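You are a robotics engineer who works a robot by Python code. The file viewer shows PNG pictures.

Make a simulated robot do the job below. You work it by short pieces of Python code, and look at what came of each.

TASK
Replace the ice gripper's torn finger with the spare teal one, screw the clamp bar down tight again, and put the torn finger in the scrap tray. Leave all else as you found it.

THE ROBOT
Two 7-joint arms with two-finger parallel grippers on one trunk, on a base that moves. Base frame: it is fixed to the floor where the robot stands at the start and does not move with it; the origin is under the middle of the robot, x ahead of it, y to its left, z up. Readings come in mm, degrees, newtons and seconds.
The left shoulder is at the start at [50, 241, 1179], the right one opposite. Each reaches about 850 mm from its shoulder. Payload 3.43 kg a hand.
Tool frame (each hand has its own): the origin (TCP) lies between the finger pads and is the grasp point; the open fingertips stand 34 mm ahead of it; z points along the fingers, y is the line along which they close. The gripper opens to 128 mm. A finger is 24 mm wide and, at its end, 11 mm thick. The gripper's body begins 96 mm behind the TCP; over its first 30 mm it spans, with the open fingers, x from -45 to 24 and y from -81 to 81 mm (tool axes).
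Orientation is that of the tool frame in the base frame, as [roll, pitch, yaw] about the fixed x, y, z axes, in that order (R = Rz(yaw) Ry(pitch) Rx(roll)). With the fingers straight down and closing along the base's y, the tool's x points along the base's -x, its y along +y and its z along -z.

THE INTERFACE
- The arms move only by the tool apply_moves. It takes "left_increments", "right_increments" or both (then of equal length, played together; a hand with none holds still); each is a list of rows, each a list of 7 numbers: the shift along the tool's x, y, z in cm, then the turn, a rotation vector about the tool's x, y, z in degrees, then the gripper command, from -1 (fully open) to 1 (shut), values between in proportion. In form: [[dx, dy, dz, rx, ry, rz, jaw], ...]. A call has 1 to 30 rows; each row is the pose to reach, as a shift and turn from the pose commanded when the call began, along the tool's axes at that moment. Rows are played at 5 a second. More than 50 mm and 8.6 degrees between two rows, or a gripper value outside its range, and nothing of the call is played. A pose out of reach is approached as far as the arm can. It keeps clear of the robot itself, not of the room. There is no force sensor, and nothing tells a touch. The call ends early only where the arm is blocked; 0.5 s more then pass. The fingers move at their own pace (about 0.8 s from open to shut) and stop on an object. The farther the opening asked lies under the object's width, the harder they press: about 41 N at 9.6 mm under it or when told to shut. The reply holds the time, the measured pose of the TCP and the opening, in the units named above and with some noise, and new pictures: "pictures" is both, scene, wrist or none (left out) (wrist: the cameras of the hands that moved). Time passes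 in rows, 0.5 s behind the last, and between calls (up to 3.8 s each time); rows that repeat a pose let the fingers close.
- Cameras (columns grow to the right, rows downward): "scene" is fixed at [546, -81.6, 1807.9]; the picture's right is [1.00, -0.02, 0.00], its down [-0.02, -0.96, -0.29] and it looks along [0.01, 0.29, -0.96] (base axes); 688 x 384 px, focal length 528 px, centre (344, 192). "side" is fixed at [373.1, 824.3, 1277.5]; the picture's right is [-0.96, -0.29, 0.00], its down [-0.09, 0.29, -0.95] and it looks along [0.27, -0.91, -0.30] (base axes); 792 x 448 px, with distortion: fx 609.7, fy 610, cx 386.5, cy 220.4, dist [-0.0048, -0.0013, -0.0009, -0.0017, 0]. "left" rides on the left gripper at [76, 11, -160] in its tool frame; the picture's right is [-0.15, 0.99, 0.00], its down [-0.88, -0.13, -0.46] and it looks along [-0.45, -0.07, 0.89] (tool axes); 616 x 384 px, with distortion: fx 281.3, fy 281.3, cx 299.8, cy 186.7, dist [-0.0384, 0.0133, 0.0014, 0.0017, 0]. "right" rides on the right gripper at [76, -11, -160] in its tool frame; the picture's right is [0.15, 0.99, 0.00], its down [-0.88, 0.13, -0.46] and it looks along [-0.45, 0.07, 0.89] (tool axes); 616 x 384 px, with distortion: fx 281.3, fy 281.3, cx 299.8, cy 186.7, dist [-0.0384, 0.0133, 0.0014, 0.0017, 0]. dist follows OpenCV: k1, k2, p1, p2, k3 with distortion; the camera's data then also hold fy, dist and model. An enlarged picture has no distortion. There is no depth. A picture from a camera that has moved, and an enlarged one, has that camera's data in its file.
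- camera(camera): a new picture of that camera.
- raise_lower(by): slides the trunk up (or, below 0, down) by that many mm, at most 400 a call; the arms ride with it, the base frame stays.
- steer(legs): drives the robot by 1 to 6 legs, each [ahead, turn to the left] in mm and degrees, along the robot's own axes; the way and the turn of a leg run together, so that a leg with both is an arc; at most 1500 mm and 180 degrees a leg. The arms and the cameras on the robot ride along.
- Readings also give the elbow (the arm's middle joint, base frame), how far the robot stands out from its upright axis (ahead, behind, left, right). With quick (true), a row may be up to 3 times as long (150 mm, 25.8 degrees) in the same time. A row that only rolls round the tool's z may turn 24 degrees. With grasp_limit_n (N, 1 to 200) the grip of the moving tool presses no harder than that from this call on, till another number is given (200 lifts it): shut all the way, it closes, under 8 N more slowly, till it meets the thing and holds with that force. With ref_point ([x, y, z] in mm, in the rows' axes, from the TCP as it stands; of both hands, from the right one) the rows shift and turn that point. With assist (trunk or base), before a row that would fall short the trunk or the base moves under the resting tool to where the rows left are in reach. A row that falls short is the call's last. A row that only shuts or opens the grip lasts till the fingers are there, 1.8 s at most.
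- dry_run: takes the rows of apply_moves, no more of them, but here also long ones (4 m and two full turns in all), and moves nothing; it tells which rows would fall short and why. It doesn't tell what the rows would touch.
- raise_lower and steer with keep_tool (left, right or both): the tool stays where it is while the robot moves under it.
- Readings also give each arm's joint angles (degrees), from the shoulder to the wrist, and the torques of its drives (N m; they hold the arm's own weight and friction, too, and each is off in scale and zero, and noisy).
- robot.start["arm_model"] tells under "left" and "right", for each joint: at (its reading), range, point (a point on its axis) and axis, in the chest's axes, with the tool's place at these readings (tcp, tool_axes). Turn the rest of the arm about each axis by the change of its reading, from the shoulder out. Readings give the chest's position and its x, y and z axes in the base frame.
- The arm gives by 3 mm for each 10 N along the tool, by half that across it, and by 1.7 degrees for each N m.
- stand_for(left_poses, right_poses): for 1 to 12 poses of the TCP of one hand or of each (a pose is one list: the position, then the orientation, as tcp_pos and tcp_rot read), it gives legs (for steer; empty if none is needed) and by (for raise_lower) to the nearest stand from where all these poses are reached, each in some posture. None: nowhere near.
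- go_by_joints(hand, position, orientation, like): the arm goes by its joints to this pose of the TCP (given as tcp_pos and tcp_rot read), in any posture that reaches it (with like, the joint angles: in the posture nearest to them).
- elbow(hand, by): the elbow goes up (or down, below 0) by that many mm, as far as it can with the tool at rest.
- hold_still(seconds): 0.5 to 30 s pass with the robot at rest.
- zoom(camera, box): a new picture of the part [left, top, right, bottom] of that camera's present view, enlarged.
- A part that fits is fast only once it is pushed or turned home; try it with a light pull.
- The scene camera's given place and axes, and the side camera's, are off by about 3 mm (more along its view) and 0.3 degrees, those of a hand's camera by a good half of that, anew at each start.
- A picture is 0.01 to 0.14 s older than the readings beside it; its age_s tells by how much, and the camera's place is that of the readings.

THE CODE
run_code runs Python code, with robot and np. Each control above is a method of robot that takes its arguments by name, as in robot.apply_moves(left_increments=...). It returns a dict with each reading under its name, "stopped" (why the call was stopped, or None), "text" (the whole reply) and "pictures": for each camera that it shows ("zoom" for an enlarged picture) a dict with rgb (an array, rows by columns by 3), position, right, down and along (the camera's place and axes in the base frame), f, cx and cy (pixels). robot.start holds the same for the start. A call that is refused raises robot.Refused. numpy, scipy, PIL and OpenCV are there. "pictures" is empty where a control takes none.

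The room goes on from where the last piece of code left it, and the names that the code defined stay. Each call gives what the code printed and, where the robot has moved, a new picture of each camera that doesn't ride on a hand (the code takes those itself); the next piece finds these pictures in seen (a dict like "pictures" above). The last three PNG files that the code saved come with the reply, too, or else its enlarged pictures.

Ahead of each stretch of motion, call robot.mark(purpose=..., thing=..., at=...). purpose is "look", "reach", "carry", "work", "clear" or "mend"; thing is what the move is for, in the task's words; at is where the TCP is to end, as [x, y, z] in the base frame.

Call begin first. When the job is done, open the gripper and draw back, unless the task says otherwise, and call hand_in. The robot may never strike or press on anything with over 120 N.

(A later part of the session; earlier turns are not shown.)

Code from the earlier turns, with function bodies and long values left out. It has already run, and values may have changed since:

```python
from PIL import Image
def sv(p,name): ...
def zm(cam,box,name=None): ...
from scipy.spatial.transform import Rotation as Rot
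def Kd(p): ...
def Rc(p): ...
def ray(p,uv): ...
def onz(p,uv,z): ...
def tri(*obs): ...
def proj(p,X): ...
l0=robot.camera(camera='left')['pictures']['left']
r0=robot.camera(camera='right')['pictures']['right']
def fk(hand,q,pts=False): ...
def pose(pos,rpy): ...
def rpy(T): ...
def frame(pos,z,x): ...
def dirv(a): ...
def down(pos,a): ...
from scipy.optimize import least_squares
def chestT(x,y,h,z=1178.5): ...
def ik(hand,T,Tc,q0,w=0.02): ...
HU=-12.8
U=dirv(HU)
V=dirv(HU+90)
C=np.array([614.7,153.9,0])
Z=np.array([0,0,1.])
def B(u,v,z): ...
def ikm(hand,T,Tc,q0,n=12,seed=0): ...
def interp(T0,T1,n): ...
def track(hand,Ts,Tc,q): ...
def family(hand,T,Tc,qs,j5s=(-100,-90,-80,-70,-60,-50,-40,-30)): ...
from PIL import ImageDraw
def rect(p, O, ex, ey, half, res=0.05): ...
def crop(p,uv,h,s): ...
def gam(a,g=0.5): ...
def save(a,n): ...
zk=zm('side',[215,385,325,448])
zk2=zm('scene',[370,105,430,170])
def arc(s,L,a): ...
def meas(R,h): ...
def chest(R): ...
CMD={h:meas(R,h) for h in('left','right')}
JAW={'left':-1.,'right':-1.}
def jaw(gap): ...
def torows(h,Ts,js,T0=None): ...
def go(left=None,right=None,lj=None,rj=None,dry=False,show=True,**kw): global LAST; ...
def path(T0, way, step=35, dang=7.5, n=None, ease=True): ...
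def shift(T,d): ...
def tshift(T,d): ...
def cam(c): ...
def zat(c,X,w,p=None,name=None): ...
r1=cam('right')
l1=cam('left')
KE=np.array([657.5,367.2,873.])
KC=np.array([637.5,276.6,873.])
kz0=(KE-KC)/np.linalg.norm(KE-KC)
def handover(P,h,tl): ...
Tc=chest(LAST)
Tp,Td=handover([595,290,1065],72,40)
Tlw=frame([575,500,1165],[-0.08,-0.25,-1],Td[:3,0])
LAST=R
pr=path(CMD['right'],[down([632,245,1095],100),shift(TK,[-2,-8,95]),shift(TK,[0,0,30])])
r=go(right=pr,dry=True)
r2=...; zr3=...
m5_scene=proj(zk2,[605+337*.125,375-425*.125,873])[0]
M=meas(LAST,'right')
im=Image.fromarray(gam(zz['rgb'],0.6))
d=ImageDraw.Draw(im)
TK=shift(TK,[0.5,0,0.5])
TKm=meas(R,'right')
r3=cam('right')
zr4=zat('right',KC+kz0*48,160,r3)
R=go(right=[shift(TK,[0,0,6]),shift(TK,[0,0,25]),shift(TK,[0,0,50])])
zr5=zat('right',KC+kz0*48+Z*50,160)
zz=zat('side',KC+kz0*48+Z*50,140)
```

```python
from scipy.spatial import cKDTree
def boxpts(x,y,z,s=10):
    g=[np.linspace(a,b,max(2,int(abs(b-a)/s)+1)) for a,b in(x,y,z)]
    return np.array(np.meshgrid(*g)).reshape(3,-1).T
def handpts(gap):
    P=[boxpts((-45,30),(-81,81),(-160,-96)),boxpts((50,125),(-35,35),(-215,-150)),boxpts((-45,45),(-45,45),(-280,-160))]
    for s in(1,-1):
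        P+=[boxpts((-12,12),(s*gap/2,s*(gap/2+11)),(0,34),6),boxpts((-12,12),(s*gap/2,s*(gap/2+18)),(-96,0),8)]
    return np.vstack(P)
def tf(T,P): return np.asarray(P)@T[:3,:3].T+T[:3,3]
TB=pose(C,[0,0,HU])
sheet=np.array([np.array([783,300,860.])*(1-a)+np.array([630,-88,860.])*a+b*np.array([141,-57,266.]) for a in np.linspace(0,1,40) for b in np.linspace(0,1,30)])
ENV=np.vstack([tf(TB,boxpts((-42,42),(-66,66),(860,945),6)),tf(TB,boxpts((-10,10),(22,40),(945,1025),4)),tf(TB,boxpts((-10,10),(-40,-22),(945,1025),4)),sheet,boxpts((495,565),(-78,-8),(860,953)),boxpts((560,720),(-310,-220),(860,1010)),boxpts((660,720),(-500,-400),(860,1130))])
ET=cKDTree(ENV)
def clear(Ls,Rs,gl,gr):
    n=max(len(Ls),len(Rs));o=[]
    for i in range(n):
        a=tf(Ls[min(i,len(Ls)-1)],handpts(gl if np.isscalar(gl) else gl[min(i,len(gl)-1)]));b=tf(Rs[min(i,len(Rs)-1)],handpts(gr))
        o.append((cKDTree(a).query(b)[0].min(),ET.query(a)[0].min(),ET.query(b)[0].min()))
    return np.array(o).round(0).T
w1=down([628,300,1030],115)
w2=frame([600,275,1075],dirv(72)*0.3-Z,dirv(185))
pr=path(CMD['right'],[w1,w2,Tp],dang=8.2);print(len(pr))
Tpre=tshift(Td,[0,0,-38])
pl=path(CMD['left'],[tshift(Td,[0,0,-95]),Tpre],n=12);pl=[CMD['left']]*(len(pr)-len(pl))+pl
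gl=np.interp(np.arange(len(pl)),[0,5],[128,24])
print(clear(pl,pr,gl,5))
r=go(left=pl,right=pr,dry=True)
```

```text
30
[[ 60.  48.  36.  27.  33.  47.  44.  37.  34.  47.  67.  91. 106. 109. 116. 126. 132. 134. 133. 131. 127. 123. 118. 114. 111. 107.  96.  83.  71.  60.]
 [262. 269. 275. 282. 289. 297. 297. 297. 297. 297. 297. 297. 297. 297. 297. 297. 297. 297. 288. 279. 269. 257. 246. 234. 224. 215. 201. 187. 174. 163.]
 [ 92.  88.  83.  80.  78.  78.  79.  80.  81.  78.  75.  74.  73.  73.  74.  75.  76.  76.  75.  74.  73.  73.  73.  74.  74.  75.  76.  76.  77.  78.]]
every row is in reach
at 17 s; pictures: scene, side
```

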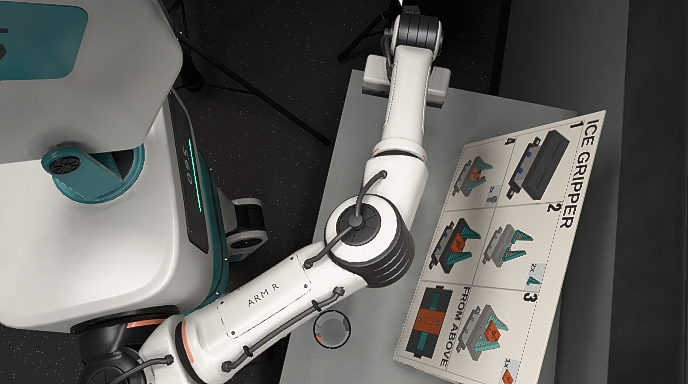

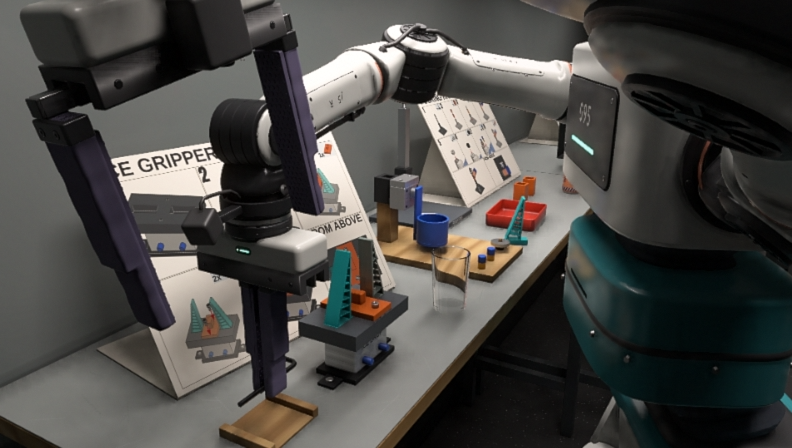

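```python
R=go(left=pl,right=pr,lj=jaw(24))
Mp=meas(R,'right');Md=meas(R,'left')
KT=np.linalg.inv(TKm)@frame(KC,kz0,dirv(-12.4))   # key frame in right tool: origin corner, z long arm, x short arm
print(KT)
Kw=Mp@KT
keypts=np.array([[0,0,92.8],[0,0,50],[0,0,7.5],[2.2,0,2.2],[7.5,0,0],[32.5,0,0]])
def overlay(p,P,g=0.6,col='red'):
    im=Image.fromarray(gam(p['rgb'],g));d=ImageDraw.Draw(im)
    for u,v in proj(p,P): d.ellipse([u-2,v-2,u+2,v+2],fill=col)
    return np.array(im)
c=Kw[:3,3]+Kw[:3,2]*20
hl=zat('left',c,150);hr=zat('right',c,200);hs=zat('scene',c,115);hd=zat('side',c,160)
save(np.vstack([overlay(hl,tf(Kw,keypts)),overlay(hr,tf(Kw,keypts))]),'a.png')
save(overlay(hs,tf(Kw,keypts)),'b.png');save(overlay(hd,tf(Kw,keypts)),'c.png')
print(np.linalg.inv(Md)@Kw)
```

```text
left pos [ 609.5  356.6 1146.8] err [ 0.1  -0.36  0.6 ] rot err [ 0.06  0.19 -0.1 ] gap 24.4 
   q [113.1  44.2 -98.7  80.6 -35.1  94.   11.2] tq [13.93 -1.77  5.95 -1.97  0.76 -0.08 -0.11]
right pos [ 587.4  270.6 1082.9] err [-0.97  1.   -0.1 ] rot err [-0.1   0.03  0.  ] gap 4.4 
   q [ 104.8   31.   -92.6  126.8 -112.9   48.6 -129.7] tq [11.81  0.82  7.07 -0.63 -0.54 -0.55  0.12]
[[  0.     0.     1.   -49.31]
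 [  1.     0.    -0.    -1.32]
 [ -0.     1.    -0.    27.57]
 [  0.     0.     0.     1.  ]]
[[-1.   -0.    0.01  7.1 ]
 [ 0.   -1.    0.01 -0.84]
 [ 0.01  0.01  1.   56.62]
 [ 0.    0.    0.    1.  ]]
at 24 s; pictures: scene, side, a.png, b.png, c.png
```

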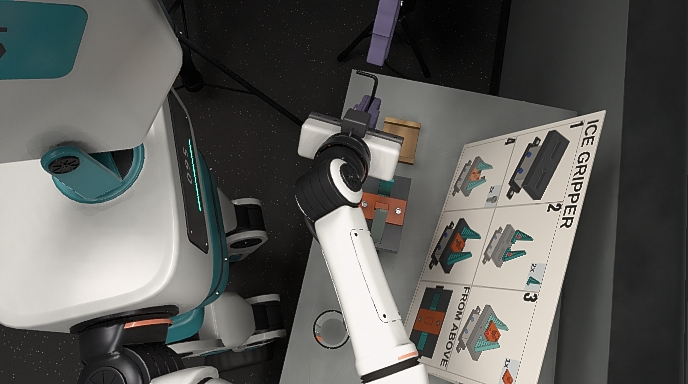

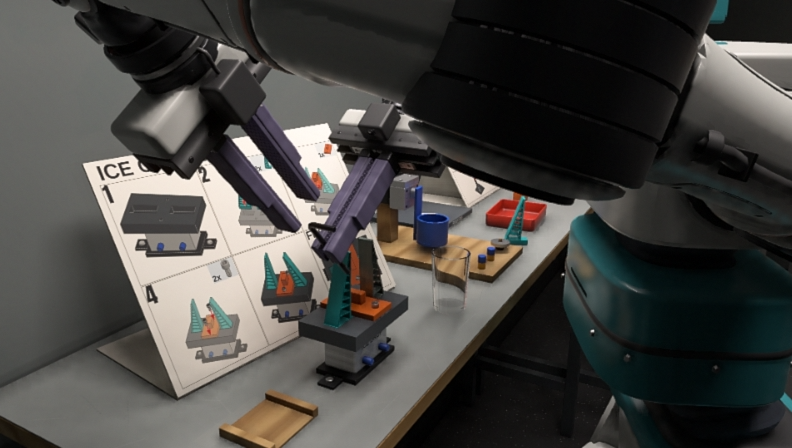

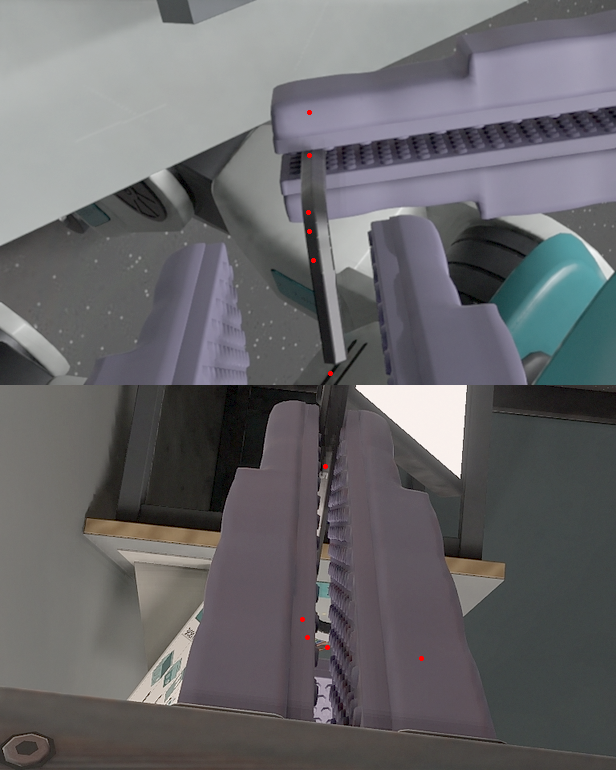

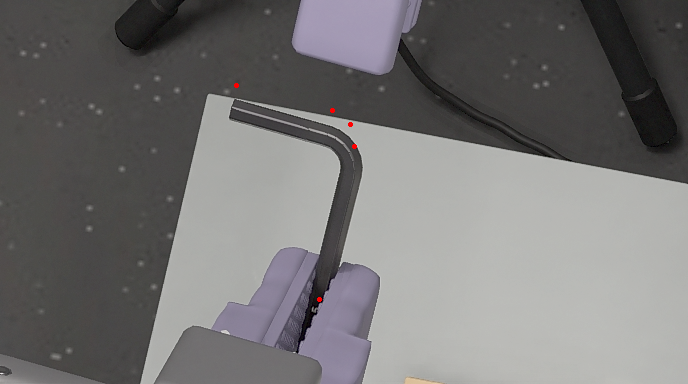

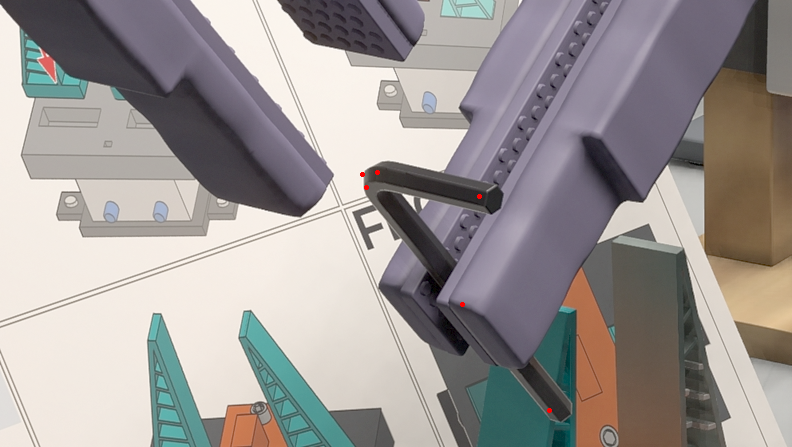

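```python
def camT(p):
    T=np.eye(4);T[:3,:3]=Rc(p);T[:3,3]=p['position'];return T
def he(p,M):
    X=np.linalg.inv(M)@camT(p);return np.r_[X[:3,3],Rot.from_matrix(X[:3,:3]).as_euler('xyz',degrees=True)]
print('L',he(l0,meas(robot.start,'left')),he(l1,pose([494.3,454.2,1194.8],[180,0,-167.7])),he(hl,Md),sep='\n')
print('R',he(r0,meas(robot.start,'right')),he(r1,pose([585.4,118.4,1139.8],[179.9,0,-167.8])),he(r3,TKm),he(hr,Mp),sep='\n')
for i in range(3): print(cam('left')['position'],cam('right')['position'])
r=robot.dry_run(left_increments=[[0,0,0,0,0,0,JAW['left']]]);print(r.keys())
```

```text
L
[  77.1    11.   -158.6   -27.09    0.05   98.48]
[  77.13   10.98 -159.6   -27.17    0.06   98.48]
[  76.32    9.43 -158.62  -27.13   -0.09   98.35]
R
[  75.18  -10.33 -159.1   -27.22    0.07   81.43]
[  75.23  -10.26 -158.92  -27.04   -0.12   81.53]
[  75.65  -11.   -160.45  -27.17   -0.05   81.53]
[  76.08  -13.44 -158.82  -27.     -0.01   81.65]
[ 711.9  422.8 1274.1] [ 547.5  104.3 1127. ]
[ 711.9  422.8 1274.1] [ 547.5  104.3 1127. ]
[ 711.9  422.8 1274.1] [ 547.5  104.3 1127. ]
dict_keys(['stopped', 'text', 'every row is in reach', 'pictures'])
at 24 s; pictures: scene, side
```

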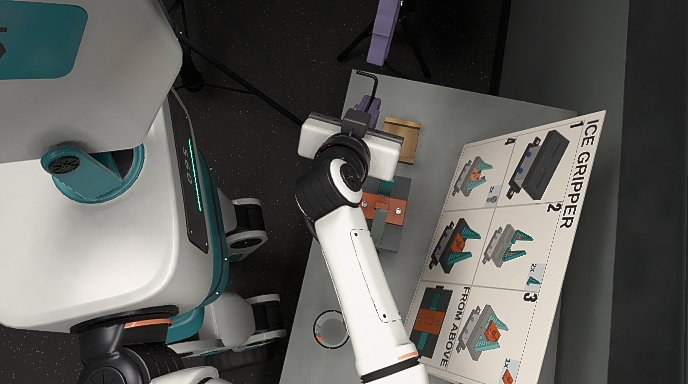

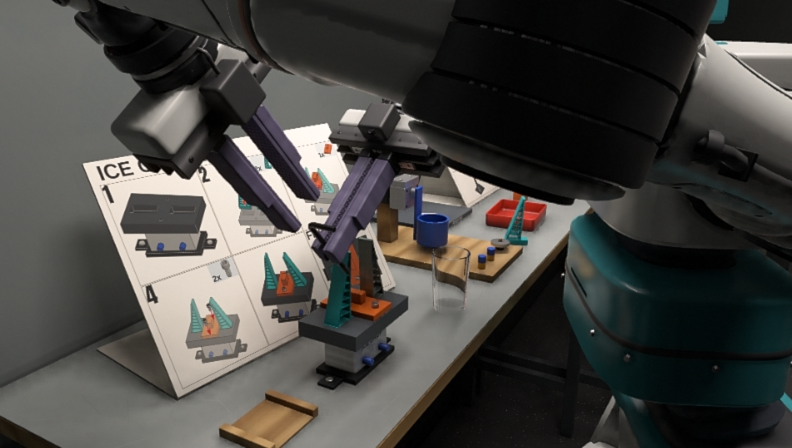

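```python
def HEn(h):
    s=1 if h=='left' else -1
    T=np.eye(4);T[:3,3]=[76,11*s,-160];T[:3,:3]=Rot.from_euler('xyz',[-27.1,0,90+8.47*s],degrees=True).as_matrix();return T
def tcp(h,p=None):
    p=p or cam(h); return camT(p)@np.linalg.inv(HEn(h))
def dif(A,Bm): return np.r_[A[:3,3]-Bm[:3,3],Rot.from_matrix(A[:3,:3]@Bm[:3,:3].T).as_rotvec(degrees=True)]
print(dif(tcp('left',hl),Tpre),dif(tcp('right',hr),Tp),dif(tcp('right',r3),TK),dif(tcp('right',r2),shift(TK,[-.5,0,29.5])),dif(tcp('right',zr5),shift(TK,[0,0,50])),sep='\n')
print(tcp('left',l0)[:3,3],tcp('right',r0)[:3,3],tcp('left',l1)[:3,3],tcp('right',r1)[:3,3])
```

```text
[ 0.48 -0.04 -1.52  0.18  0.24 -0.02]
[ 1.8   0.93 -1.19 -0.16  0.14 -0.09]
[ 0.69 -1.45 -0.56 -0.24  0.2  -0.3 ]
[-0.71  0.49 -1.18 -0.08  0.15 -0.26]
[ 1.08  1.01 -1.88 -0.07  0.14 -0.35]
[ 345.3   272.83 1194.69] [ 365.79  -73.56 1138.56] [ 493.38  454.1  1194.49] [ 585.95  118.9  1138.63]
at 24 s; pictures: none, as the robot has not moved
```

```python
def tips(gap,t=0): return np.array([[x,s*(gap/2+t),34] for s in(1,-1) for x in(-12,12)])
KT[1,3]=0;KT[0,3]=-50;KT[2,3]=27.8
Kw=Tp@KT
def ov2(p,sets,g=0.6,s=2):
    im=Image.fromarray(gam(p['rgb'],g));im=im.resize((im.width*s,im.height*s),Image.BICUBIC);d=ImageDraw.Draw(im)
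    for P,col in sets:
        for u,v in (proj(p,P)+.5)*s: d.ellipse([u-3,v-3,u+3,v+3],fill=col)
    return np.array(im)
S=[(tf(Kw,keypts),'red'),(tf(Tpre,tips(24.2)),'lime'),(tf(Tp,tips(4.4)),'yellow')]
c=Kw[:3,3]+Kw[:3,2]*15
hs=zat('scene',c,115);hd=zat('side',c,160)
save(ov2(hs,S),'a.png');save(ov2(hd,S),'b.png')
def atpose(p,h,T):
    q=dict(p);X=T@HEn(h);q['position']=X[:3,3];q['right'],q['down'],q['along']=X[:3,0],X[:3,1],X[:3,2];return q
save(ov2(atpose(hl,'left',Tpre),S),'c.png')
```

```text
at 24 s; pictures: a.png, b.png, c.png
```

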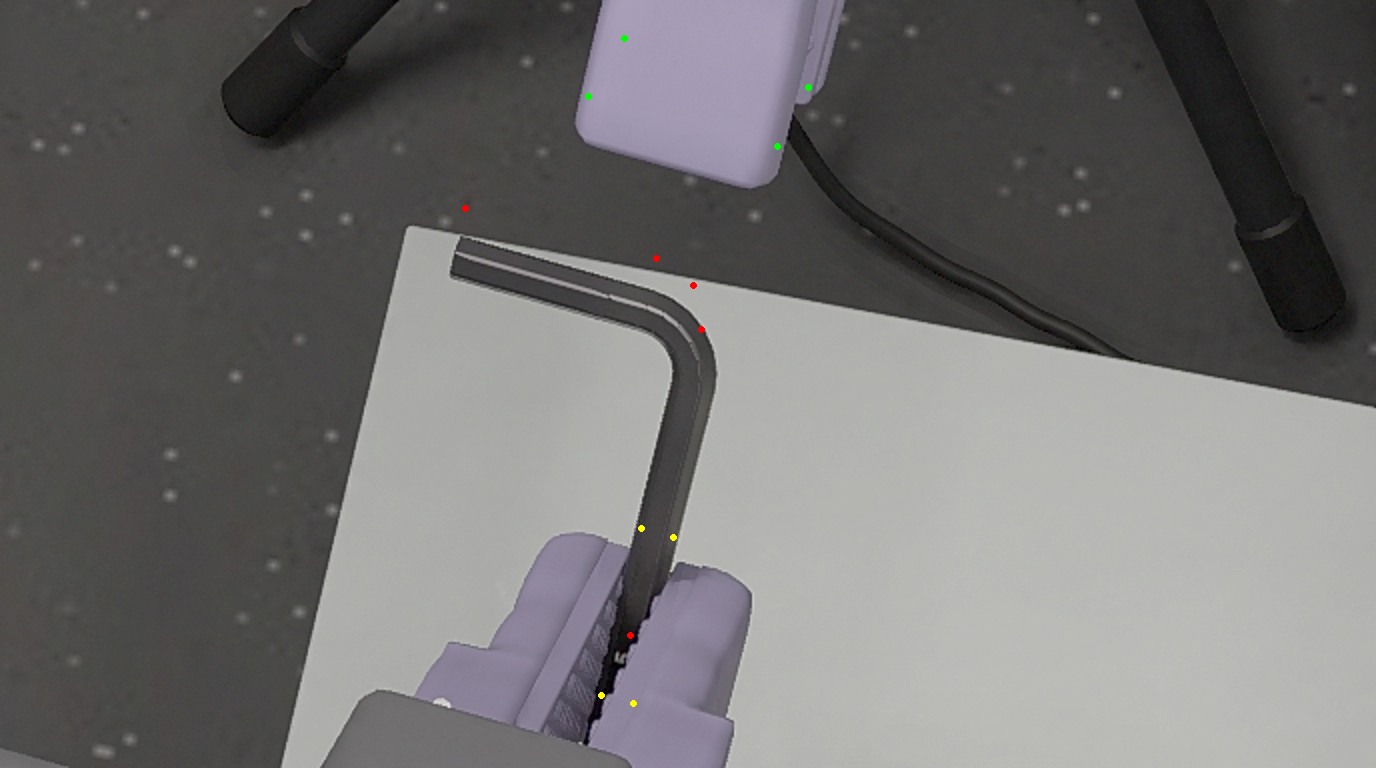

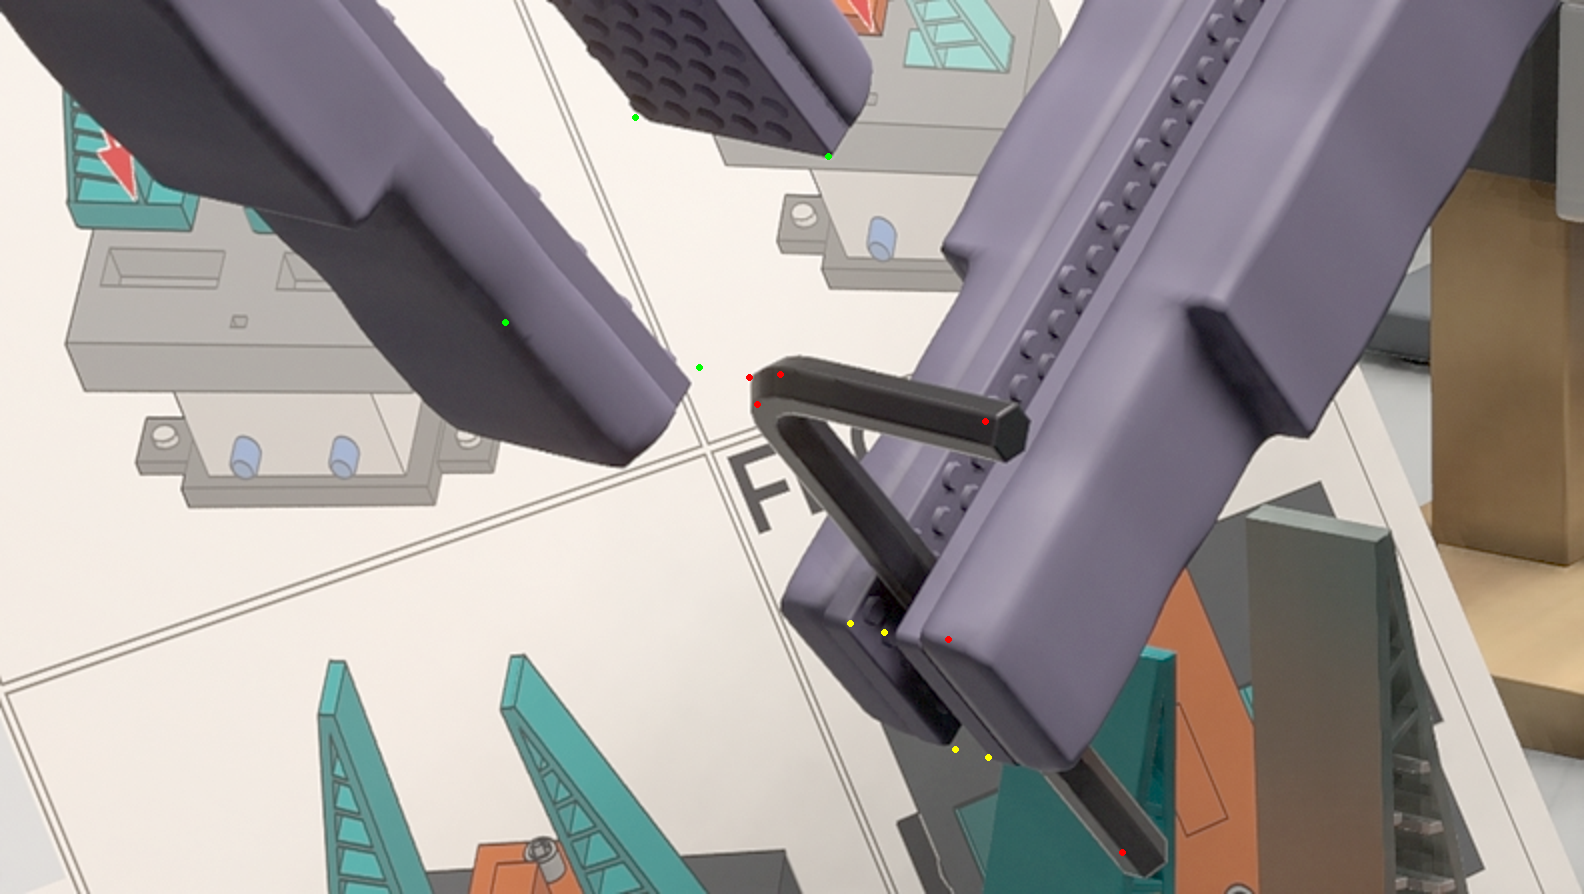

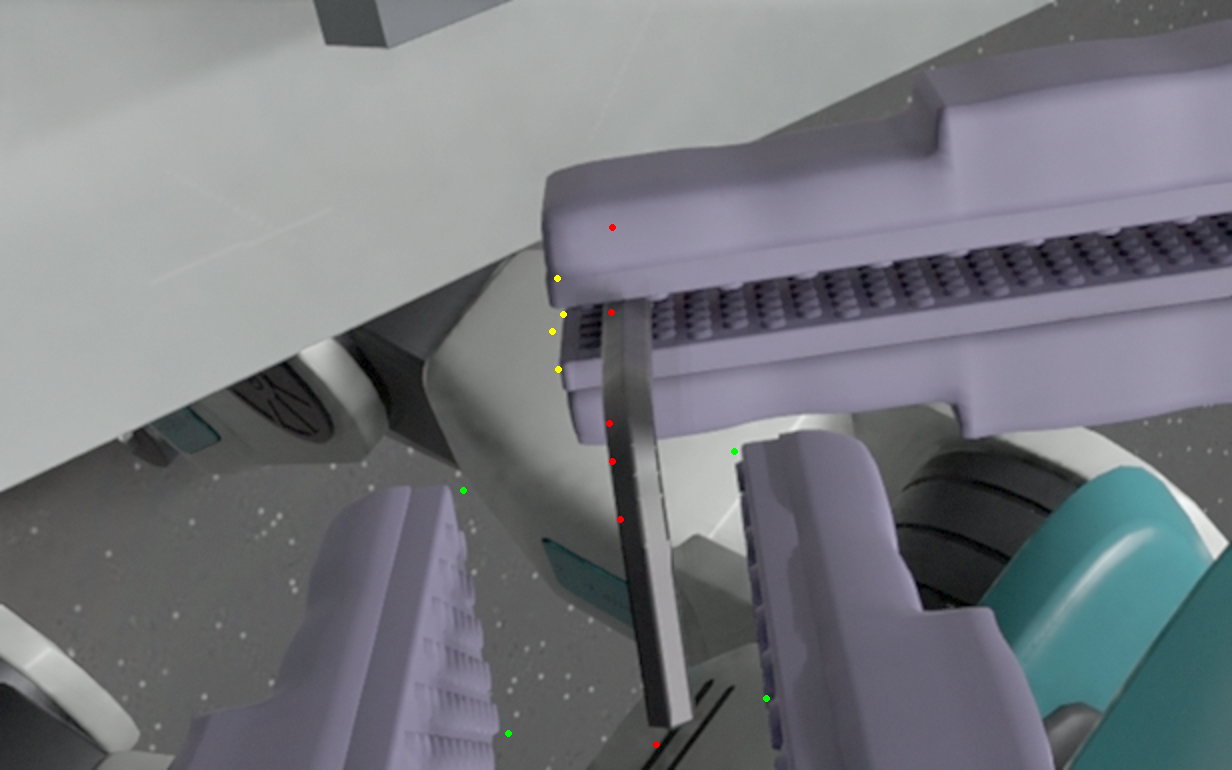

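```python
hlq=atpose(hl,'left',Tpre)
se=tf(Kw,keypts)[5]; 
obs=[(hs,se,np.array([-5,17])/2),(hd,se,np.array([30,7])/2),(hlq,se,np.array([16.5,-19])/2)]
f=lambda d: np.concatenate([proj(p,X+Tpre[:3,:3]@d)[0]-proj(p,X)[0]-o for p,X,o in obs])
s=least_squares(f,np.zeros(3));print(s.x,s.fun)
```

```text
[-0.16  1.64  2.97] [-1.79  4.5  -3.3  -1.47 -0.68  3.14]
at 24 s; pictures: none, as the robot has not moved
```

```python
Td2=tshift(Td,[-0.2,2.2,3])
robot.mark(purpose='reach',thing='hex key (left hand takes it over)',at=Td2[:3,3].tolist())
R=go(left=[tshift(Td2,[0,0,-28]),tshift(Td2,[0,0,-12]),tshift(Td2,[0,0,-2]),Td2,Td2,Td2],lj=[jaw(24),jaw(22),jaw(18),jaw(16),jaw(16),1])
print(R['right_finger_gap'],R['right_tcp_pos'],R['right_joint torques'])
hd2=zat('side',c,160);hs2=zat('scene',c,115)
sv(hd2,'a.png');sv(hs2,'b.png')
```

```text
left pos [ 599.7  329.6 1118.2] err [-0.84 -0.76  1.99] rot err [ 0.32  0.   -0.1 ] gap 3.8 
   q [ 111.8   44.9 -100.6   88.   -36.    86.7   13.1] tq [14.4  -2.03  6.47 -1.24  1.14 -0.21 -0.06]
4.4 [587.3, 270.4, 1083.3] [11.25, 1.05, 7.02, -0.52, -0.62, -0.51, 0.13]
at 25 s; pictures: scene, side, a.png, b.png
```

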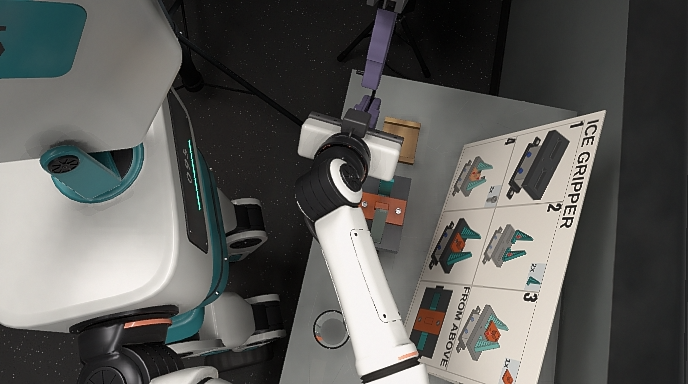

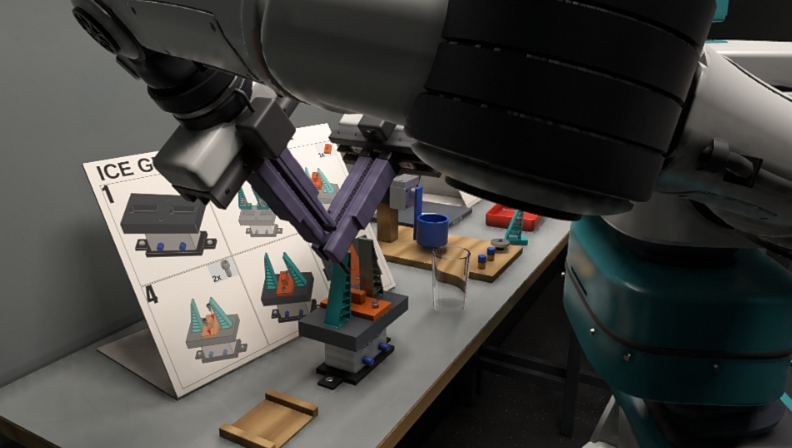

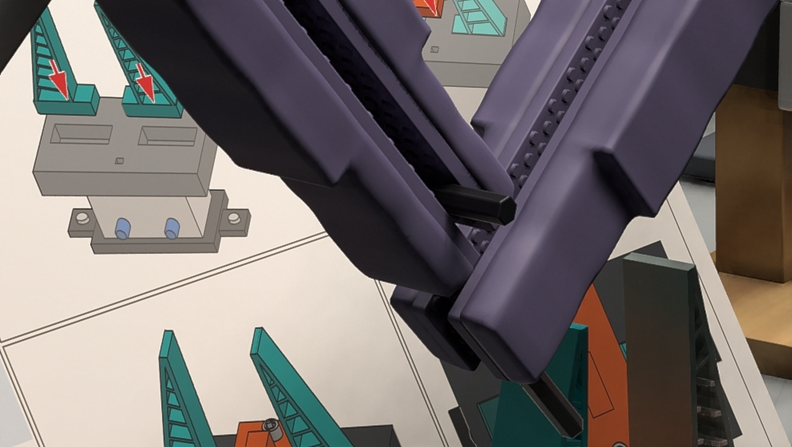

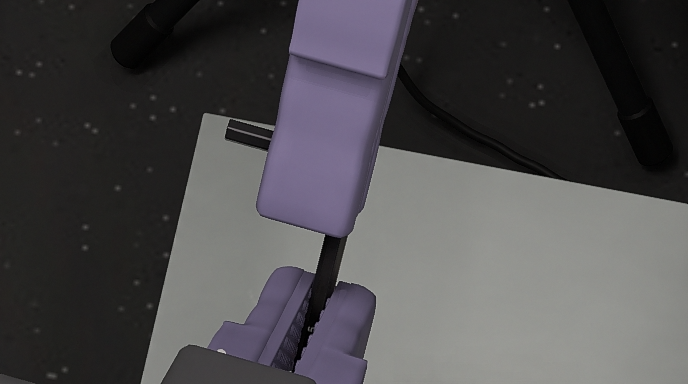

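```python
TIP=np.array([7,0,110.8])
def kpose(tip,hd):
    T=down([0,0,0],hd);T[:3,3]=np.array(tip)-T[:3,:3]@TIP;return T
SA=np.array([586,160.5,950.]);SB=SA+58*dirv(-12.9)
zt=V*np.cos(np.radians(60))-Z*np.sin(np.radians(60))
Trw=frame(B(12,-170,1000)-34*zt,zt,-V)
for q,m,e in family('right',Trw,Tc,[104,60,-92,126,-112,48,-129],(-120,-110,-100,-90,-80)): print(q.round(0),round(m),e.round(0))
pr=path(CMD['right'],[tshift(CMD['right'],[0,0,-45]),frame([585,110,1110],zt+0.3*V,-V),frame(B(12,-140,1070),zt,-V),Trw],step=28);print(len(pr))
pl=path(CMD['left'],[kpose([585,255,1050],-75),kpose(SA+[-4,8,85],-150),kpose(SA+[0,0,14],-187)],dang=8.2);pl=[CMD['left']]*3+pl;print(len(pl))
print(clear(pl,pr,4,60))
go(left=pl[:30],right=pr,dry=True);
```

```text
[  38.    0.   21.  138. -120.  160.  157.] -45 [513. -77. 945.]
[  35.    7.   18.  138. -110.  154.  165.] -39 [ 510. -114.  939.]
[  32.   19.   14.  138. -100.  141.  171.] -26 [ 500. -182.  941.]
[ 27.  42.   6. 138. -90. 117. 174.] -2 [ 475. -293.  985.]
[ 28.  72.  -7. 138. -80.  87. 171.] 1 [ 437. -386. 1099.]
13
32
[[ 20.  27.  43.  65.  92. 123. 153. 184. 212. 236. 254. 269. 276. 253. 232. 221. 212. 205. 192. 180. 172. 169. 167. 168. 160. 152. 145. 137. 131. 125. 121.
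  119.]
 [126. 126. 126. 125. 125. 125. 126. 126. 126. 126. 126. 125. 124. 121. 118. 112. 107. 104. 101.  98.  96.  93.  91.  88.  85.  79.  70.  59.  48.  37.  27.
   17.]
 [ 76.  76.  66.  56.  54.  53.  51.  58.  64.  78.  69.  54.  41.  41.  41.  41.  41.  41.  41.  41.  41.  41.  41.  41.  41.  41.  41.  41.  41.  41.  41.
   41.]]
right hand would fall short: row 10, 11, 12, 13, 14, 15, 16, 17, 18, 19, 20, 21, 22, 23, 24, 25, 26, 27, 28, 29, 30 (row 10: joint 6, 7 at its end (1 is at the shoulder); short by 25.0 mm and 3.0 degrees; another posture of the arm reaches the last pose; with assist the robot looks for a place from which the rows are in reach)
at 25 s; pictures: scene, side
```

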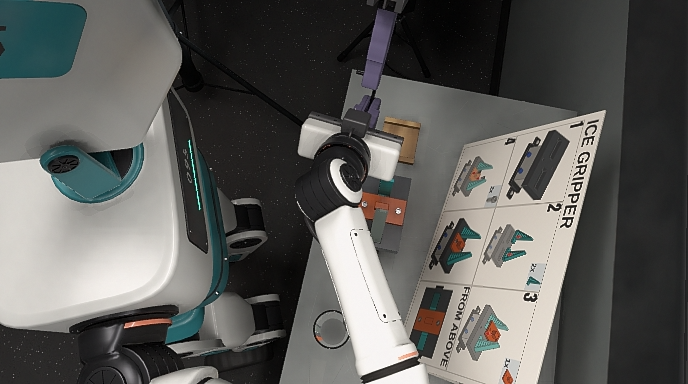

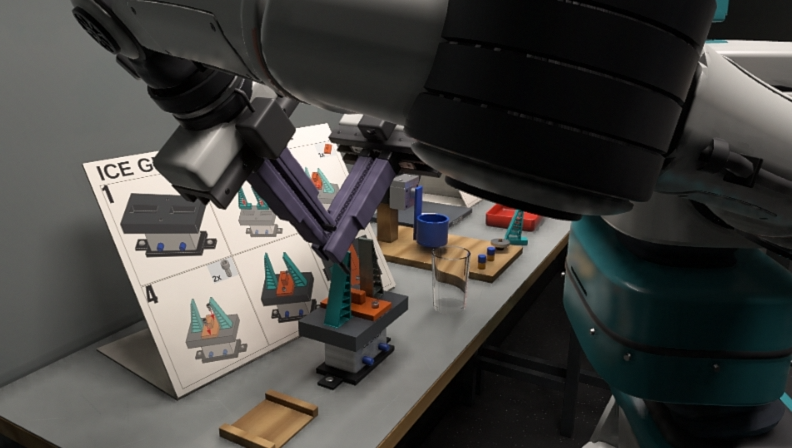

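```python
for tl,vv,zz_,uu in[(35,-135,1000,35),(45,-120,990,35),(25,-160,1010,35)]:
    zt=V*np.sin(np.radians(tl))-Z*np.cos(np.radians(tl))
    Trw=frame(B(uu,vv,zz_)-34*zt,zt,-U)
    print(tl,'cam',tf(np.linalg.inv(TB),(Trw@HEn('right'))[:3,3]),proj(atpose(r0,'right',Trw),[SA,SB]))
    for q,m,e in family('right',Trw,Tc,[104,60,-92,126,-90,60,-100],(-100,-85,-70,-55)): print('  ',q.round(0),round(m),e.round(0))
    print(clear([kpose(SA,h) for h in range(-240,90,30)],[Trw],4,24)[[0,2]].min(1),clear([kpose(SB,h) for h in range(-240,90,30)],[Trw],4,24)[[0,1]].min(1))
```

```text
35 cam [ -41.   -255.28 1152.61] [[386.77  71.37]
 [372.31 125.6 ]]
   [  29.   30.    6.  134. -100.  121. -102.] -6 [ 488. -234.  954.]
   [  32.   65.  -14.  134.  -85.   85. -100.] 10 [ 458. -366. 1074.]
   [ -39.  101.   46.  134.  -70.   55. -107.] 10 [ 431. -395. 1226.]
   [ -13.  117.   12.  134.  -55.   39. -119.] 10 [ 420. -371. 1313.]
[51. 51.] [49.  6.]
45 cam [ -41.   -264.96 1119.4 ] [[364.09  67.75]
 [351.13 123.44]]
   [  17.   29.   12.  135. -100.  110. -110.] 5 [ 441. -244.  928.]
   [  13.   66.   -2.  135.  -85.   72. -108.] 9 [ 418. -380. 1060.]
   [ -33.   95.   32.  135.  -70.   44. -116.] 9 [ 412. -406. 1202.]
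   [ -12.  109.    4.  135.  -55.   30. -127.] 9 [ 414. -389. 1276.]
[65. 52.] [62.  6.]
25 cam [ -41.   -251.96 1181.17] [[420.14  76.96]
 [403.41 129.7 ]]
   [  39.   26.    3.  132. -100.  136.  -96.] -21 [ 525. -207.  973.]
   [ 44.  58. -17. 132. -85. 103. -95.] 12 [ 494. -339. 1070.]
   [ 128.   76. -114.  132.  -70.   70. -102.] 12 [ 449. -387. 1228.]
   [ 167.   60. -161.  132.  -55.   50. -113.] -14 [ 422. -360. 1331.]
[46. 57.] [38.  6.]
at 25 s; pictures: none, as the robot has not moved
```

```python
for tl,hh,vv,zz_,uu in[(35,100,-125,1000,50),(40,105,-115,1000,50),(45,105,-100,1000,50),(45,95,-100,1000,55)]:
    zt=dirv(hh)*np.sin(np.radians(tl))-Z*np.cos(np.radians(tl))
    Trw=frame(B(uu,vv,zz_)-34*zt,zt,dirv(hh+90))
    print(tl,'cam',tf(np.linalg.inv(TB),(Trw@HEn('right'))[:3,3]),proj(atpose(r0,'right',Trw),[SA,SB]).ravel())
    for q,m,e in family('right',Trw,Tc,[104,60,-92,126,-90,60,-100],(-110,-100,-90,-80)): print('  ',q.round(0),round(m),e.round(0))
    print(clear([kpose(SA,h) for h in range(-240,90,30)],[Trw],4,24)[[0,2]].min(1),clear([kpose(SB,h) for h in range(-240,90,30)],[Trw],4,24)[[0,1]].min(1))
```

```text
35 cam [  26.55 -265.34 1152.61] [383.1  109.44 357.88 155.43]
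   [  39.   10.   12.  117. -110.  143. -130.] -28 [ 526. -125.  954.]
   [  37.   21.    5.  117. -100.  132. -126.] -17 [ 522. -182.  960.]
   [  37.   36.   -5.  117.  -90.  117. -124.] -2 [ 514. -253.  989.]
   [  42.   53.  -20.  117.  -80.   99. -126.] 16 [ 503. -319. 1048.]
[59. 32.] [37.  6.]
40 cam [  44.86 -268.21 1141.54] [366.24 113.81 340.84 158.46]
   [  39.    7.   15.  112. -110.  144. -137.] -29 [ 525. -109.  952.]
   [  37.   17.    8.  112. -100.  134. -132.] -19 [ 521. -163.  955.]
   [  36.   31.   -2.  112.  -90.  119. -131.] -4 [ 515. -230.  975.]
   [  39.   47.  -15.  112.  -80.  103. -132.] 12 [ 507. -297. 1022.]
[67. 19.] [40.  6.]
45 cam [  50.38 -263.67 1129.4 ] [350.28 105.43 326.05 152.02]
   [  38.    5.   17.  111. -110.  141. -138.] -26 [ 519. -100.  947.]
   [  36.   15.   10.  111. -100.  131. -134.] -16 [ 515. -153.  947.]
   [  34.   28.    0.  111.  -90.  117. -133.] -2 [ 510. -220.  965.]
   [  36.   43.  -12.  111.  -80.  102. -134.] 13 [ 504. -286. 1007.]
[67. 11.] [40.  6.]
45 cam [  26.95 -261.25 1129.4 ] [353.39  80.81 332.66 132.49]
   [  34.    7.   16.  117. -110.  136. -131.] -21 [ 506. -117.  936.]
   [  32.   19.    9.  117. -100.  124. -126.] -9 [ 500. -180.  940.]
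   [  30.   35.   -0.  117.  -90.  108. -125.] 7 [ 492. -254.  968.]
   [  33.   52.  -13.  117.  -80.   90. -126.] 25 [ 483. -321. 1025.]
[65. 24.] [42.  6.]
at 25 s; pictures: none, as the robot has not moved
```

```python
tl,hh,vv,zz_,uu=35,95,-130,1005,42
zt=dirv(hh)*np.sin(np.radians(tl))-Z*np.cos(np.radians(tl))
Trw=frame(B(uu,vv,zz_)-34*zt,zt,dirv(hh+90))
print('cam',tf(np.linalg.inv(TB),(Trw@HEn('right'))[:3,3]))
mid=interp(CMD['right'],Trw,10)
pr=path(CMD['right'],[tshift(CMD['right'],[0,0,-45]),shift(mid[5],[0,0,60]),Trw],step=28);print(len(pr))
pl=path(CMD['left'],[kpose([585,255,1050],-75),kpose(SA+[-4,8,85],-150),kpose(SA+[0,0,40],-180)],dang=8.2);pl=[CMD['left']]*3+pl;print(len(pl))
print(clear(pl,pr,4,28))
go(left=pl[:30],right=pr,dry=True);
```

```text
cam [   6.41 -267.76 1157.61]
15
31
[[ 17.  21.  35.  46.  57.  72.  92. 114. 136. 157. 166. 172. 180. 187. 190. 185. 172. 161. 153. 150. 145. 133. 123. 116. 111. 106. 101.  96.  92.  86.  79.]
 [126. 126. 126. 125. 125. 125. 126. 126. 126. 126. 126. 125. 124. 121. 117. 112. 107. 103. 101.  98.  96.  93.  91.  89.  86.  81.  74.  66.  58.  50.  42.]
 [ 77.  80.  72.  60.  52.  49.  51.  45.  46.  50.  52.  50.  53.  60.  49.  49.  49.  49.  49.  49.  49.  49.  49.  49.  49.  49.  49.  49.  49.  49.  49.]]
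every row is in reach
at 25 s; pictures: scene, side
```

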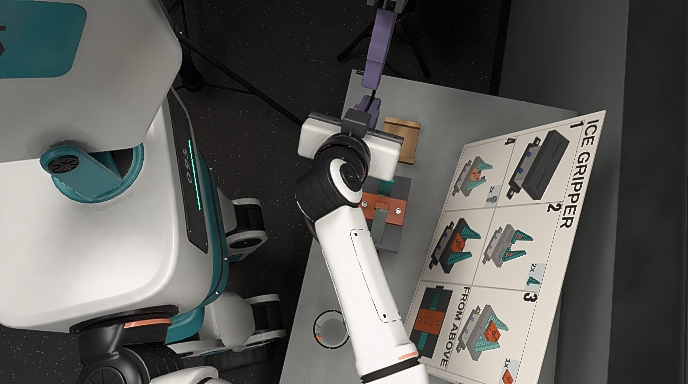

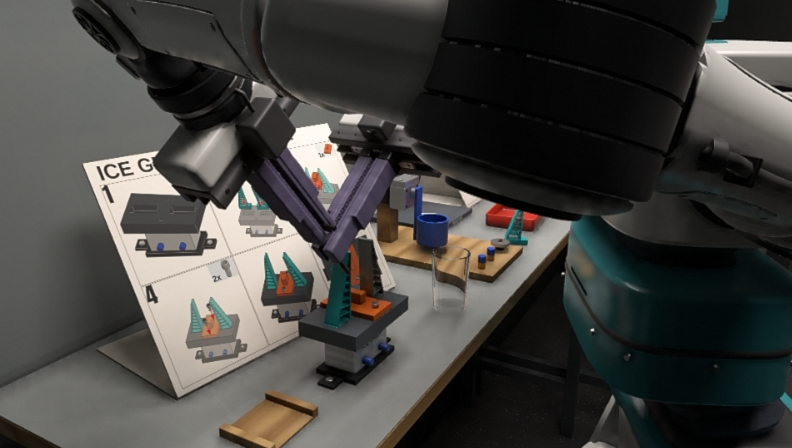

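```python
robot.mark(purpose='clear',thing='hex key (right hand lets go)',at=Trw[:3,3].tolist())
T=CMD['right']
R=go(right=[T,tshift(T,[0,0,-10]),tshift(T,[0,0,-35])],rj=jaw(28))
print(R['left_finger_gap'])
if R['left_finger_gap']>2.5:
    pr=path(CMD['right'],[shift(mid[5],[0,0,60]),Trw],step=25)
    pl=path(CMD['left'],[kpose([585,255,1050],-75),kpose(SA+[-4,8,85],-150),kpose(SA+[0,0,12],-187)],dang=8.3,step=40);print(len(pl))
    robot.mark(purpose='carry',thing='hex key to the near screw',at=pl[-1][:3,3].tolist())
    R=go(left=pl[:30],right=pr)
    def views(X,w=(103,103,115,132),names='abc'):
        return dict(left=zat('left',X,w[0]),right=zat('right',X,w[1]),scene=zat('scene',X,w[2]),side=zat('side',X,w[3]))
    vw=views(SA+[0,0,6])
    save(np.vstack([vw['left']['rgb'],vw['right']['rgb']]),'a.png');sv(vw['scene'],'b.png');sv(vw['side'],'c.png')
```

```text
right pos [ 580.7  243.1 1104.9] err [ 0.61 -1.   -0.6 ] rot err [-0.1   0.03 -0.1 ] gap 28.7 
   q [ 109.    36.3  -91.3  130.7 -106.7   48.7 -131.8] tq [10.56 -0.03  6.81 -1.06 -0.5  -0.44  0.11]
3.8
29
left pos [ 594.6  160.3 1071.9] err [ 1.65  0.65 -0.9 ] rot err [0.04 0.3  0.1 ] gap 3.8 
   q [ 105.9    7.   -84.    91.9  -73.7   97.2 -112.4] tq [14.27  1.71  6.29 -1.54  0.13  0.05 -0.03]
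right pos [ 628.1   -0.8 1034.2] err [-0.45  0.8   1.35] rot err [-0.1  -0.01  0.1 ] gap 28.7 
   q [  99.8   75.8  -91.3  121.9  -62.1   67.9 -129.5] tq [ 7.99 -0.85  6.91  0.47  0.34 -0.42  0.14]
at 33 s; pictures: scene, side, a.png, b.png, c.png
```

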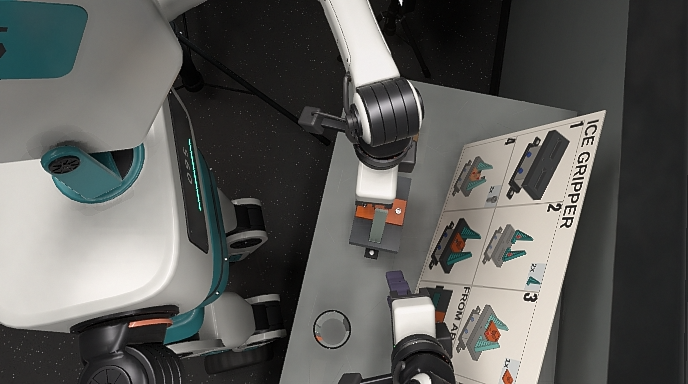

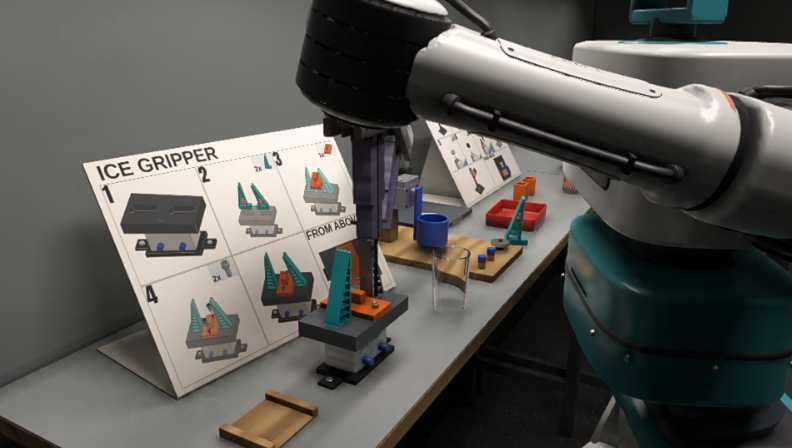

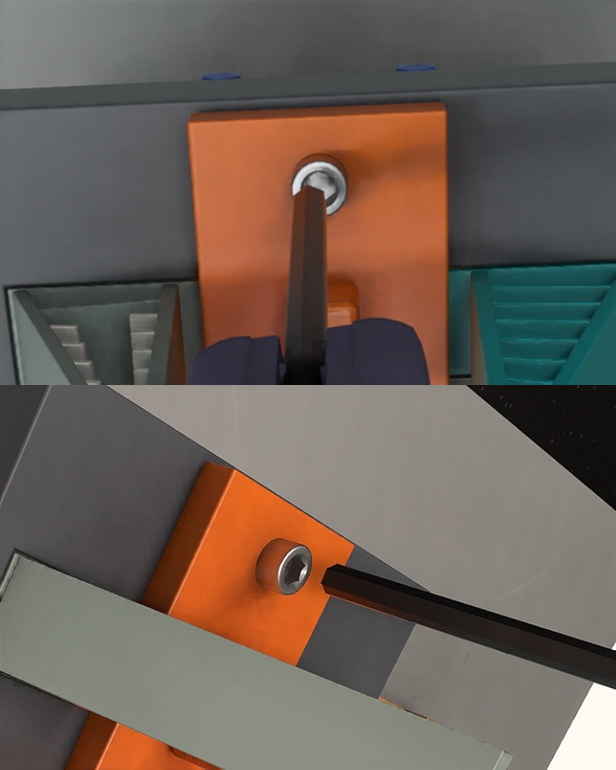

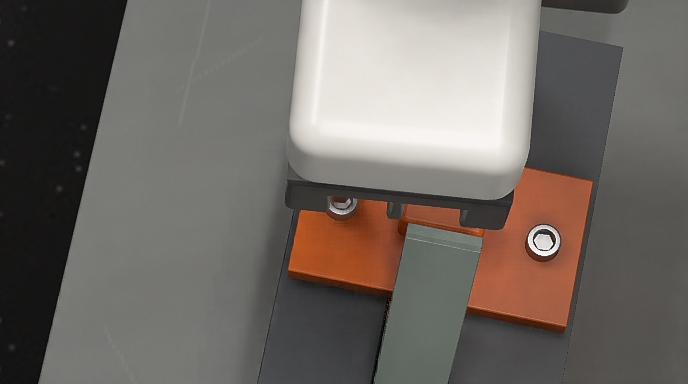

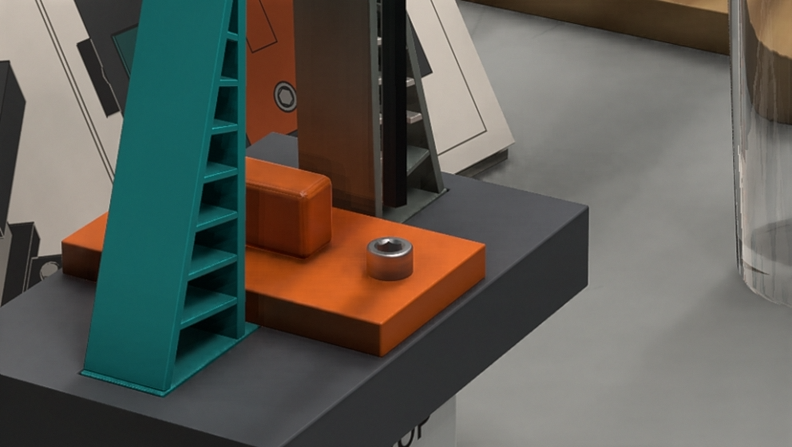

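```python
def grid(a,half,res,st=1,col=(0,255,0)):
    hx,hy=(half,half) if np.isscalar(half) else half
    im=Image.fromarray(a).convert('RGB');d=ImageDraw.Draw(im)
    for x in np.arange(-int(hx),hx+.01,st):
        for y in np.arange(-int(hy),hy+.01,st):
            u=(x+hx)/res;v=(hy-y)/res;r=2 if (x%5==0 and y%5==0) else 0.6
            d.ellipse([u-r,v-r,u+r,v+r],fill=col)
    return np.array(im)
def hdir(p,X):
    d=np.array(X)-np.array(p['position']);d[2]=0;d/=np.linalg.norm(d);return d,np.cross(d,Z)
def vview(p,X,half=(8,12),res=0.03,g=0.6,gr=True):
    d,ex=hdir(p,X);a=gam(rect(p,X,ex,Z,half,res),g);return grid(a,half,res) if gr else a
O=SA+[0,0,4]
save(np.hstack([vview(vw['side'],O),vview(vw['right'],O)]),'a.png')
save(grid(gam(rect(vw['left'],SA,[1,0,0],[0,1,0],10,0.025),0.6),10,0.025),'b.png')
for k in('side','right','left'):
    d=SA-vw[k]['position'];print(k,hdir(vw[k],O),np.degrees(np.arctan2(-d[2],np.hypot(*d[:2]))),np.linalg.norm(d))
```

```text
side (array([ 0.31, -0.95,  0.  ]), array([-0.95, -0.31,  0.  ])) 25.164109427581852 770.2032848540701
right (array([0.1, 1. , 0. ]), array([ 1. , -0.1,  0. ])) 37.529464937318025 340.9560968805222
left (array([ 0.96, -0.28,  0.  ]), array([-0.28, -0.96,  0.  ])) 76.6950443504588 290.8055192048459
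at 33 s; pictures: a.png, b.png
```

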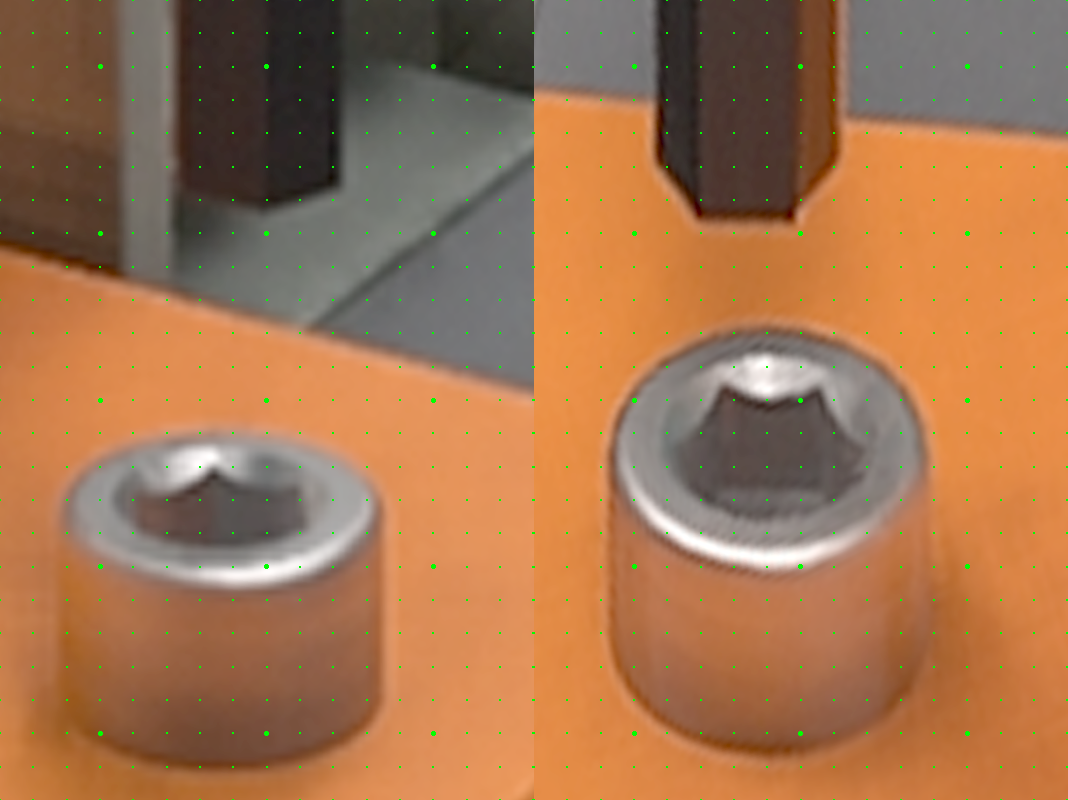

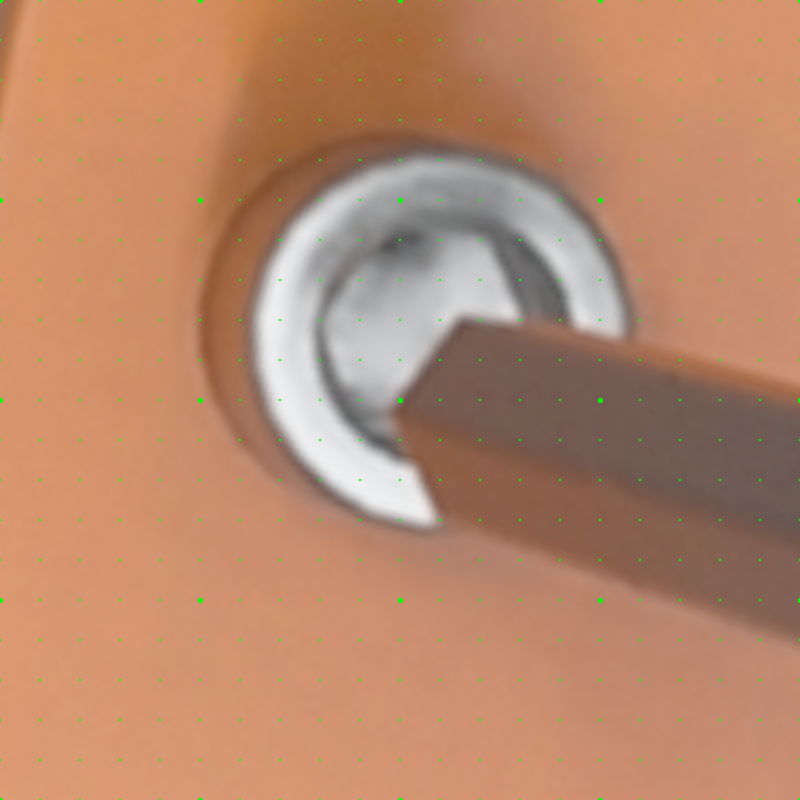

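```python
O=SA+[0,0,55]
a=zat('side',O,190);b=zat('right',O,170)
save(np.hstack([grid(vview(a,O,(25,55),0.11,gr=False),(25,55),0.11,5),grid(vview(b,O,(25,55),0.11,gr=False),(25,55),0.11,5)]),'a.png')
# left camera, in the tool frame
pl_=atpose(vw['left'],'left',np.eye(4))
tipuv=proj(vw['left'],SA+[(509-400)*.025,(400-431)*.025,0])[0];print(tipuv)
for zt_ in(110,112,114): print(onz(pl_,tipuv,zt_))
save(ov2(pl_,[(tips(3.8),'lime'),(np.array([[7+2.85,0,z] for z in(34,50,70,90,112)]),'red')]),'b.png')
```

```text
[308.72 201.91]
[  9.34  -0.21 110.  ]
[  8.85  -0.29 112.  ]
[  8.36  -0.37 114.  ]
at 33 s; pictures: a.png, b.png
```

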